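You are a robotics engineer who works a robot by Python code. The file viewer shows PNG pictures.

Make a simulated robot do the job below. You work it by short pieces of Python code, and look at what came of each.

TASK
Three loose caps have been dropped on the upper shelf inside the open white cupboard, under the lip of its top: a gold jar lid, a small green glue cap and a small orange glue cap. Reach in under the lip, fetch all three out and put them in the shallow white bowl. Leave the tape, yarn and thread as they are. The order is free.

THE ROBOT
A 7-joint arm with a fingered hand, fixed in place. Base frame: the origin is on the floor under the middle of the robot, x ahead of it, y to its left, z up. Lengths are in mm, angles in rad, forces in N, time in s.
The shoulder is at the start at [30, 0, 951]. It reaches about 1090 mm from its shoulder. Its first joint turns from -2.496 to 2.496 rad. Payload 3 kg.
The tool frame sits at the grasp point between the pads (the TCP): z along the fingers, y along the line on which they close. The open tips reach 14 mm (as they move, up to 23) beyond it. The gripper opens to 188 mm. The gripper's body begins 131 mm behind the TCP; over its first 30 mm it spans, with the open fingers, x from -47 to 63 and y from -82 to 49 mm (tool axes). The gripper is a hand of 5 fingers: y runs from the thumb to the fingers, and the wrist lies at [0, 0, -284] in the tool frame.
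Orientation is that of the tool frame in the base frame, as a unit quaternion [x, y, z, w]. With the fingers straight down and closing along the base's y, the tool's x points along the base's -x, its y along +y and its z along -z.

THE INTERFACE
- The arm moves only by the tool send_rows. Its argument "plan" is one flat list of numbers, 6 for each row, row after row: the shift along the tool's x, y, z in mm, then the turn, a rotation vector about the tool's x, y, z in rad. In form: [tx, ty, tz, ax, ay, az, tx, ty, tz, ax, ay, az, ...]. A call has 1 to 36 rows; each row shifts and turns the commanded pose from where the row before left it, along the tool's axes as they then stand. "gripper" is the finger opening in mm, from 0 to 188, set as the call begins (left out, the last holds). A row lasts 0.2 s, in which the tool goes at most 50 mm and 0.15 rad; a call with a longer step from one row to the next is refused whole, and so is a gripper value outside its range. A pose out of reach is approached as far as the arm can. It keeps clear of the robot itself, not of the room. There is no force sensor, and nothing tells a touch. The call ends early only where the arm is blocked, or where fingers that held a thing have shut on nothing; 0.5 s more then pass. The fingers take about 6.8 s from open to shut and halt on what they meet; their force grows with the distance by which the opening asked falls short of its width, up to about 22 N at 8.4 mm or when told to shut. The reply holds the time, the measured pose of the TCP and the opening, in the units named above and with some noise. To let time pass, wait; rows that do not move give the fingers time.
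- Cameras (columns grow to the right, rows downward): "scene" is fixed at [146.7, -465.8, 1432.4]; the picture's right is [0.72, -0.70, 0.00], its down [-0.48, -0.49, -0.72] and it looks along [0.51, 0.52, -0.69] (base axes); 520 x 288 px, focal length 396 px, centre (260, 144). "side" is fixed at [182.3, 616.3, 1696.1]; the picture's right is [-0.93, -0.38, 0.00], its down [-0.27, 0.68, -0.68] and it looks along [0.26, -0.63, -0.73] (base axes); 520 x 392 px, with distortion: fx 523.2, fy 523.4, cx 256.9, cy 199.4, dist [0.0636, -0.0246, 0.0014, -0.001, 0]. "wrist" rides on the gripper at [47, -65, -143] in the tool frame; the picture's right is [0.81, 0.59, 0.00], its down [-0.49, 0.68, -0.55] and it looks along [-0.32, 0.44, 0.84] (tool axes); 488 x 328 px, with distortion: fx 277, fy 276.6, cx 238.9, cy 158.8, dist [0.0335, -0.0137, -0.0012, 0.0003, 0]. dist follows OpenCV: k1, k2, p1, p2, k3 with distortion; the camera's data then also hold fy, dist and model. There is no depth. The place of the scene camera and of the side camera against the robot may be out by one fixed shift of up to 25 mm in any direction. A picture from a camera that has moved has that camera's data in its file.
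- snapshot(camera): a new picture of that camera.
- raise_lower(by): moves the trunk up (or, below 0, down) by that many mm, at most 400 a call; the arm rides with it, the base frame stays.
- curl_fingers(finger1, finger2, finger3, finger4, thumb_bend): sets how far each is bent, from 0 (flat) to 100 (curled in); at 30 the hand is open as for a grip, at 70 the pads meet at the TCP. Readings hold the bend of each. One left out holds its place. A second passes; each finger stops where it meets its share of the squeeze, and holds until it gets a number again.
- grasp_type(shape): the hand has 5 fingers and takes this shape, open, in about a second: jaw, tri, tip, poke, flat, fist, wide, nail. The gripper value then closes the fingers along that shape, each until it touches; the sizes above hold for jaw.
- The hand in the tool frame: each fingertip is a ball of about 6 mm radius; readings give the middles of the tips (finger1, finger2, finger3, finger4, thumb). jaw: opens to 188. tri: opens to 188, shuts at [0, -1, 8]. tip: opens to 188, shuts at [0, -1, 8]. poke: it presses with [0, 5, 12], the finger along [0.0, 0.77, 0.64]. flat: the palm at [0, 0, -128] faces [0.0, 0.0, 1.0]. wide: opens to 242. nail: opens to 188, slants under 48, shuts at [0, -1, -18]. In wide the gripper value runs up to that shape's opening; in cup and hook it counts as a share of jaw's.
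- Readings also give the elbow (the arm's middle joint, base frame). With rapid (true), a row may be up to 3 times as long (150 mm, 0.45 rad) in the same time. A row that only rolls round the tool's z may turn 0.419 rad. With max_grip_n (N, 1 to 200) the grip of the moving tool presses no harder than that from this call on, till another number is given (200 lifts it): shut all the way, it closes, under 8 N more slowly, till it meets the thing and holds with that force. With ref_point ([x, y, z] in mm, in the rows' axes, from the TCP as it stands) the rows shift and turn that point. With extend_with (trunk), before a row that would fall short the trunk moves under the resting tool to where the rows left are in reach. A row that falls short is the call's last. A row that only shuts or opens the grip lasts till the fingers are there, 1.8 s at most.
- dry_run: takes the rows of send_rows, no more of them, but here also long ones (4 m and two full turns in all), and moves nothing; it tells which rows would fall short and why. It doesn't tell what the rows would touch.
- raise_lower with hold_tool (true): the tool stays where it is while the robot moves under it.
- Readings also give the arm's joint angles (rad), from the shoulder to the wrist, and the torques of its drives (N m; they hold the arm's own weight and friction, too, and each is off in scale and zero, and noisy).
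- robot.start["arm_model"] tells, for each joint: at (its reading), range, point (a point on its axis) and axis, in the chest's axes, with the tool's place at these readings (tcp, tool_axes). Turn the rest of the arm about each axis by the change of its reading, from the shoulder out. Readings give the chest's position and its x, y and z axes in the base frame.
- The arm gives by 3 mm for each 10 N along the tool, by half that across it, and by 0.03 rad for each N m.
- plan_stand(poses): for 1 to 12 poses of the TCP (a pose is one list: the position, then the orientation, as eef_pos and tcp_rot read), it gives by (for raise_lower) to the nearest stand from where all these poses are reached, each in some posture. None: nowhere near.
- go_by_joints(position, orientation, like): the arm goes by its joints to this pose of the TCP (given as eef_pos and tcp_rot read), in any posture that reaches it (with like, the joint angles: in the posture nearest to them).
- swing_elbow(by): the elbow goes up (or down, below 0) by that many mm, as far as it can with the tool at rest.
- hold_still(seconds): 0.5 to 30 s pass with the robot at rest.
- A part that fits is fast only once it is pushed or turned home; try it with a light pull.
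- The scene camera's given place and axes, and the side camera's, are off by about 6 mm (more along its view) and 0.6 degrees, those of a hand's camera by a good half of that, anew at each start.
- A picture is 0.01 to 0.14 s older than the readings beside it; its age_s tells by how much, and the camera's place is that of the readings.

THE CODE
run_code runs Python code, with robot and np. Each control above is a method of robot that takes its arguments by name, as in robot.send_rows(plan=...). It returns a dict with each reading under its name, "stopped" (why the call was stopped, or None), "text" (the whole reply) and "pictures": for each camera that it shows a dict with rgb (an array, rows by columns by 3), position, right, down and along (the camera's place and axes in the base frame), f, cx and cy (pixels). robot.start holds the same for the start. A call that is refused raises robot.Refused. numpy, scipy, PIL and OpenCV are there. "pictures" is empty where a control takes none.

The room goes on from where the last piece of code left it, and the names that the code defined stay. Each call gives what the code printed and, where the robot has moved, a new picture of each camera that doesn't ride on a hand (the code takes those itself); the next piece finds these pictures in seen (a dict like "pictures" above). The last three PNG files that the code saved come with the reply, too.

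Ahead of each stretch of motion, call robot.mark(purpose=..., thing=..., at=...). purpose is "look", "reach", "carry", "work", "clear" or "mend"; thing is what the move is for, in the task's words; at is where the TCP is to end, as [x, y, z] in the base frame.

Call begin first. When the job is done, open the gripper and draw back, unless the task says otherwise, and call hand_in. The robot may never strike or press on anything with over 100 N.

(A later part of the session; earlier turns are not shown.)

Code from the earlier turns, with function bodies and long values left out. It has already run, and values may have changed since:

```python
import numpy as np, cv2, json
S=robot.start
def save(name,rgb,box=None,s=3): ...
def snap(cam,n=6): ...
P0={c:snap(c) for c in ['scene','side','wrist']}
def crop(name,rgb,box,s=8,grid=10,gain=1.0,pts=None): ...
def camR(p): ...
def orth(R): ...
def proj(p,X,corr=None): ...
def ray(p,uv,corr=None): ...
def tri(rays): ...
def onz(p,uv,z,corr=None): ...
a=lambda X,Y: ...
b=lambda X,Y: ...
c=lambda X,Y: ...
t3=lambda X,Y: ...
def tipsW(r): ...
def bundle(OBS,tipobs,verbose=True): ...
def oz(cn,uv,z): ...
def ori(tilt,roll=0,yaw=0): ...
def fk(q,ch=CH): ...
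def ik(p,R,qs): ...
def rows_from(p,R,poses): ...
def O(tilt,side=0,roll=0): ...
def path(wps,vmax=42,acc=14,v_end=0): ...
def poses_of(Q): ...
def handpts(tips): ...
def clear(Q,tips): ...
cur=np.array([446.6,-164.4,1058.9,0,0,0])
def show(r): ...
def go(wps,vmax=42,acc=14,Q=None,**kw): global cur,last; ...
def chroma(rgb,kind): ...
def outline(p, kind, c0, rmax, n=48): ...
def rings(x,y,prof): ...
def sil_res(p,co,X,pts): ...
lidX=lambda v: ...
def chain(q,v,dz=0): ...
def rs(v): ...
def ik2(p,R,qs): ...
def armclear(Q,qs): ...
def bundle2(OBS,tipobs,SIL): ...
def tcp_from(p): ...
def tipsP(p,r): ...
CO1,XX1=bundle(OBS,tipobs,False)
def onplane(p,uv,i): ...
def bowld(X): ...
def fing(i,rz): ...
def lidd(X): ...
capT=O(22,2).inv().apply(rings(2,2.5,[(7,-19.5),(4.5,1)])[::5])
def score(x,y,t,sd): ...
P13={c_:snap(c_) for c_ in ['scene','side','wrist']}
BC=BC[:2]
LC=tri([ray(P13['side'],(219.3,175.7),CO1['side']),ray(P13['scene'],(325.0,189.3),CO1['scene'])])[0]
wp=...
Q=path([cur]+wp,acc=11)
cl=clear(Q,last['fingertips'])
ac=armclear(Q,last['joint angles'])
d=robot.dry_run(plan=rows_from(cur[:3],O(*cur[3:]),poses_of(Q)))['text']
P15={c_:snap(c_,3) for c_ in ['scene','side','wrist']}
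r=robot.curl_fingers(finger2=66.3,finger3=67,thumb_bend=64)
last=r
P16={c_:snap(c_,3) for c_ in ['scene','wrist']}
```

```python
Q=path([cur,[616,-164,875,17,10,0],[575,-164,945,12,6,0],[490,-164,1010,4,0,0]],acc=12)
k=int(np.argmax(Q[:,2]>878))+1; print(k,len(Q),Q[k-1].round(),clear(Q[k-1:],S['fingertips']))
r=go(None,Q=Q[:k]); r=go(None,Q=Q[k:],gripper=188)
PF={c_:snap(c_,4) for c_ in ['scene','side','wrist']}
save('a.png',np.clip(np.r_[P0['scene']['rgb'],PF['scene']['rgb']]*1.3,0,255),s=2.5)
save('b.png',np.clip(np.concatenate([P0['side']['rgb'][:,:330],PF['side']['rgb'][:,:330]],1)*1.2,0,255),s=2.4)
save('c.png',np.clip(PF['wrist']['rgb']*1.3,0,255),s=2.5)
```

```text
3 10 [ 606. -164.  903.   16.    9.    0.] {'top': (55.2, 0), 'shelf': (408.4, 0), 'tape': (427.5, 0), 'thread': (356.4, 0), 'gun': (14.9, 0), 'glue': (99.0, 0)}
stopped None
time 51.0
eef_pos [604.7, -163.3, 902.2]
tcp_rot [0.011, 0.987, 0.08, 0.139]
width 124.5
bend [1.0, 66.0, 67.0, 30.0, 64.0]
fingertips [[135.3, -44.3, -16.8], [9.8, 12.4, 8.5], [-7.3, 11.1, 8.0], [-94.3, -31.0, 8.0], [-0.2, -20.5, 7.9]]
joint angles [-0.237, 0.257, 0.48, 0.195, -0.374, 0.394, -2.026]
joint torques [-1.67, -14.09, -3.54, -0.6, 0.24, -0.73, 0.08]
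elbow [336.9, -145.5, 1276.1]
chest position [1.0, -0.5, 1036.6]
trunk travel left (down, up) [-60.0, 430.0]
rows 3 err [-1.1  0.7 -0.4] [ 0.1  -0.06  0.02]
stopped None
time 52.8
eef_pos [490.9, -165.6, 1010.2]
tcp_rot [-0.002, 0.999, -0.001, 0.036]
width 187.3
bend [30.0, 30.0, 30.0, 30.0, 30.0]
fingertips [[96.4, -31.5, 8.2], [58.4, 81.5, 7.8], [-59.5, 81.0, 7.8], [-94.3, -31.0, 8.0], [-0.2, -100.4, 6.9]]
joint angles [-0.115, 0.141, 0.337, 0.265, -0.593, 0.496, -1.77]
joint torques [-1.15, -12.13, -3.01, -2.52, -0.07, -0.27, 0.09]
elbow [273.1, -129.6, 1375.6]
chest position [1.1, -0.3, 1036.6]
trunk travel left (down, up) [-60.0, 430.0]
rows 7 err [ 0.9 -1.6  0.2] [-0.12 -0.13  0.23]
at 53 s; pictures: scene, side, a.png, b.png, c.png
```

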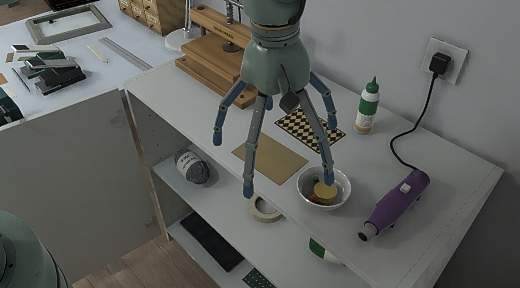

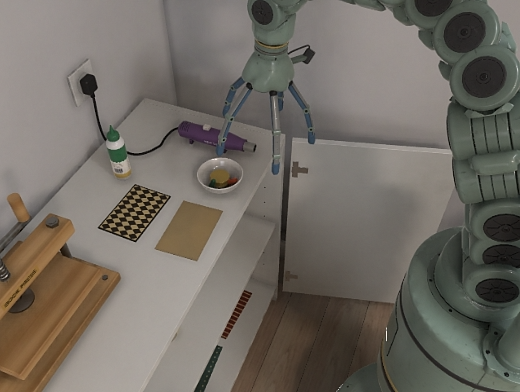

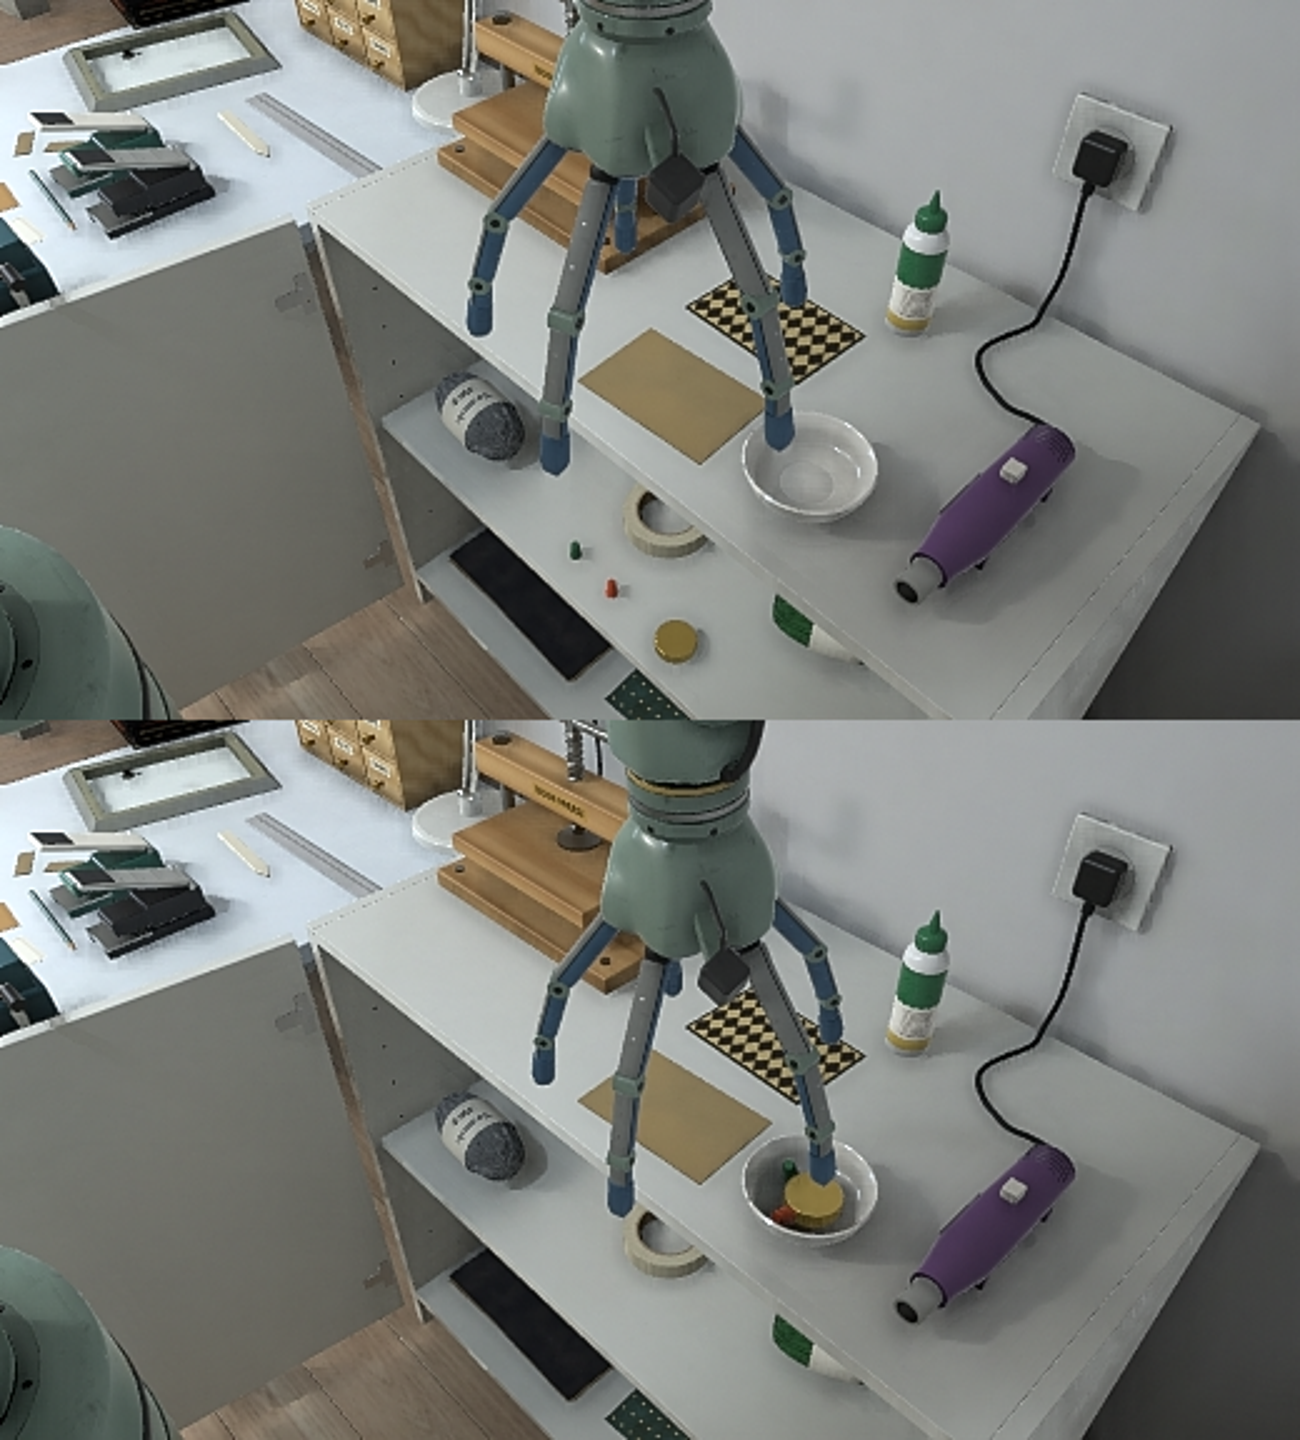

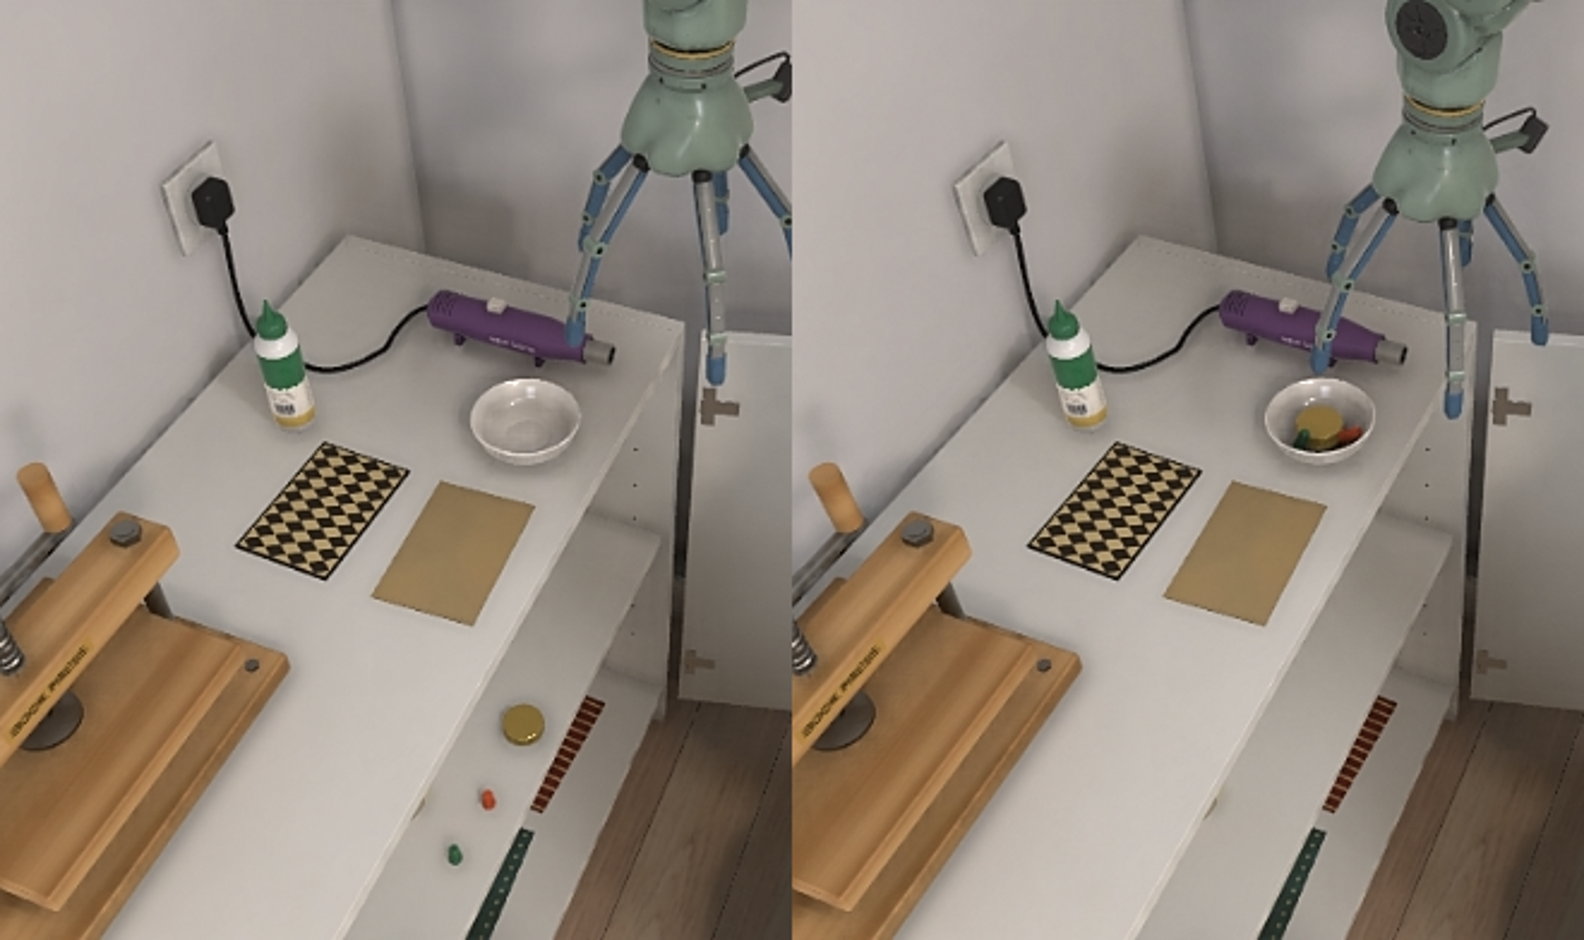

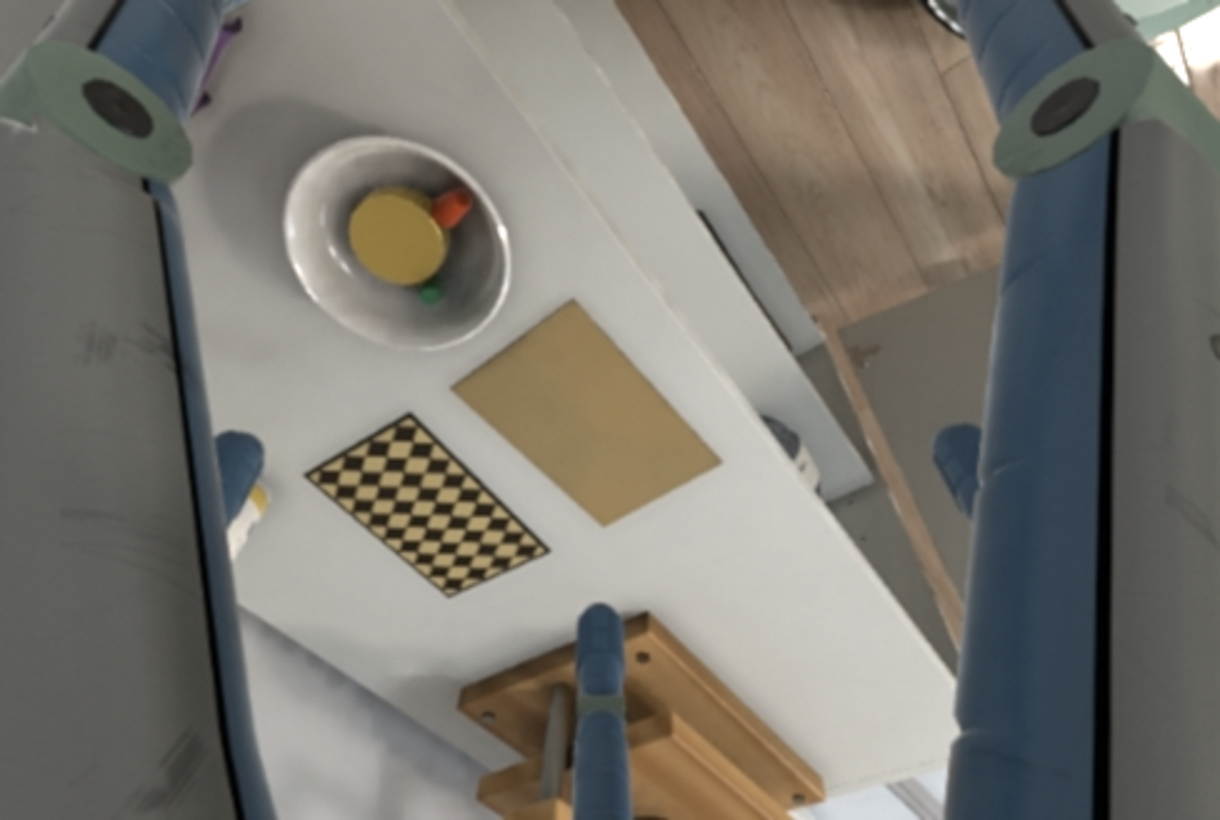

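Request:
hand_in()

```text
Handed in.
```

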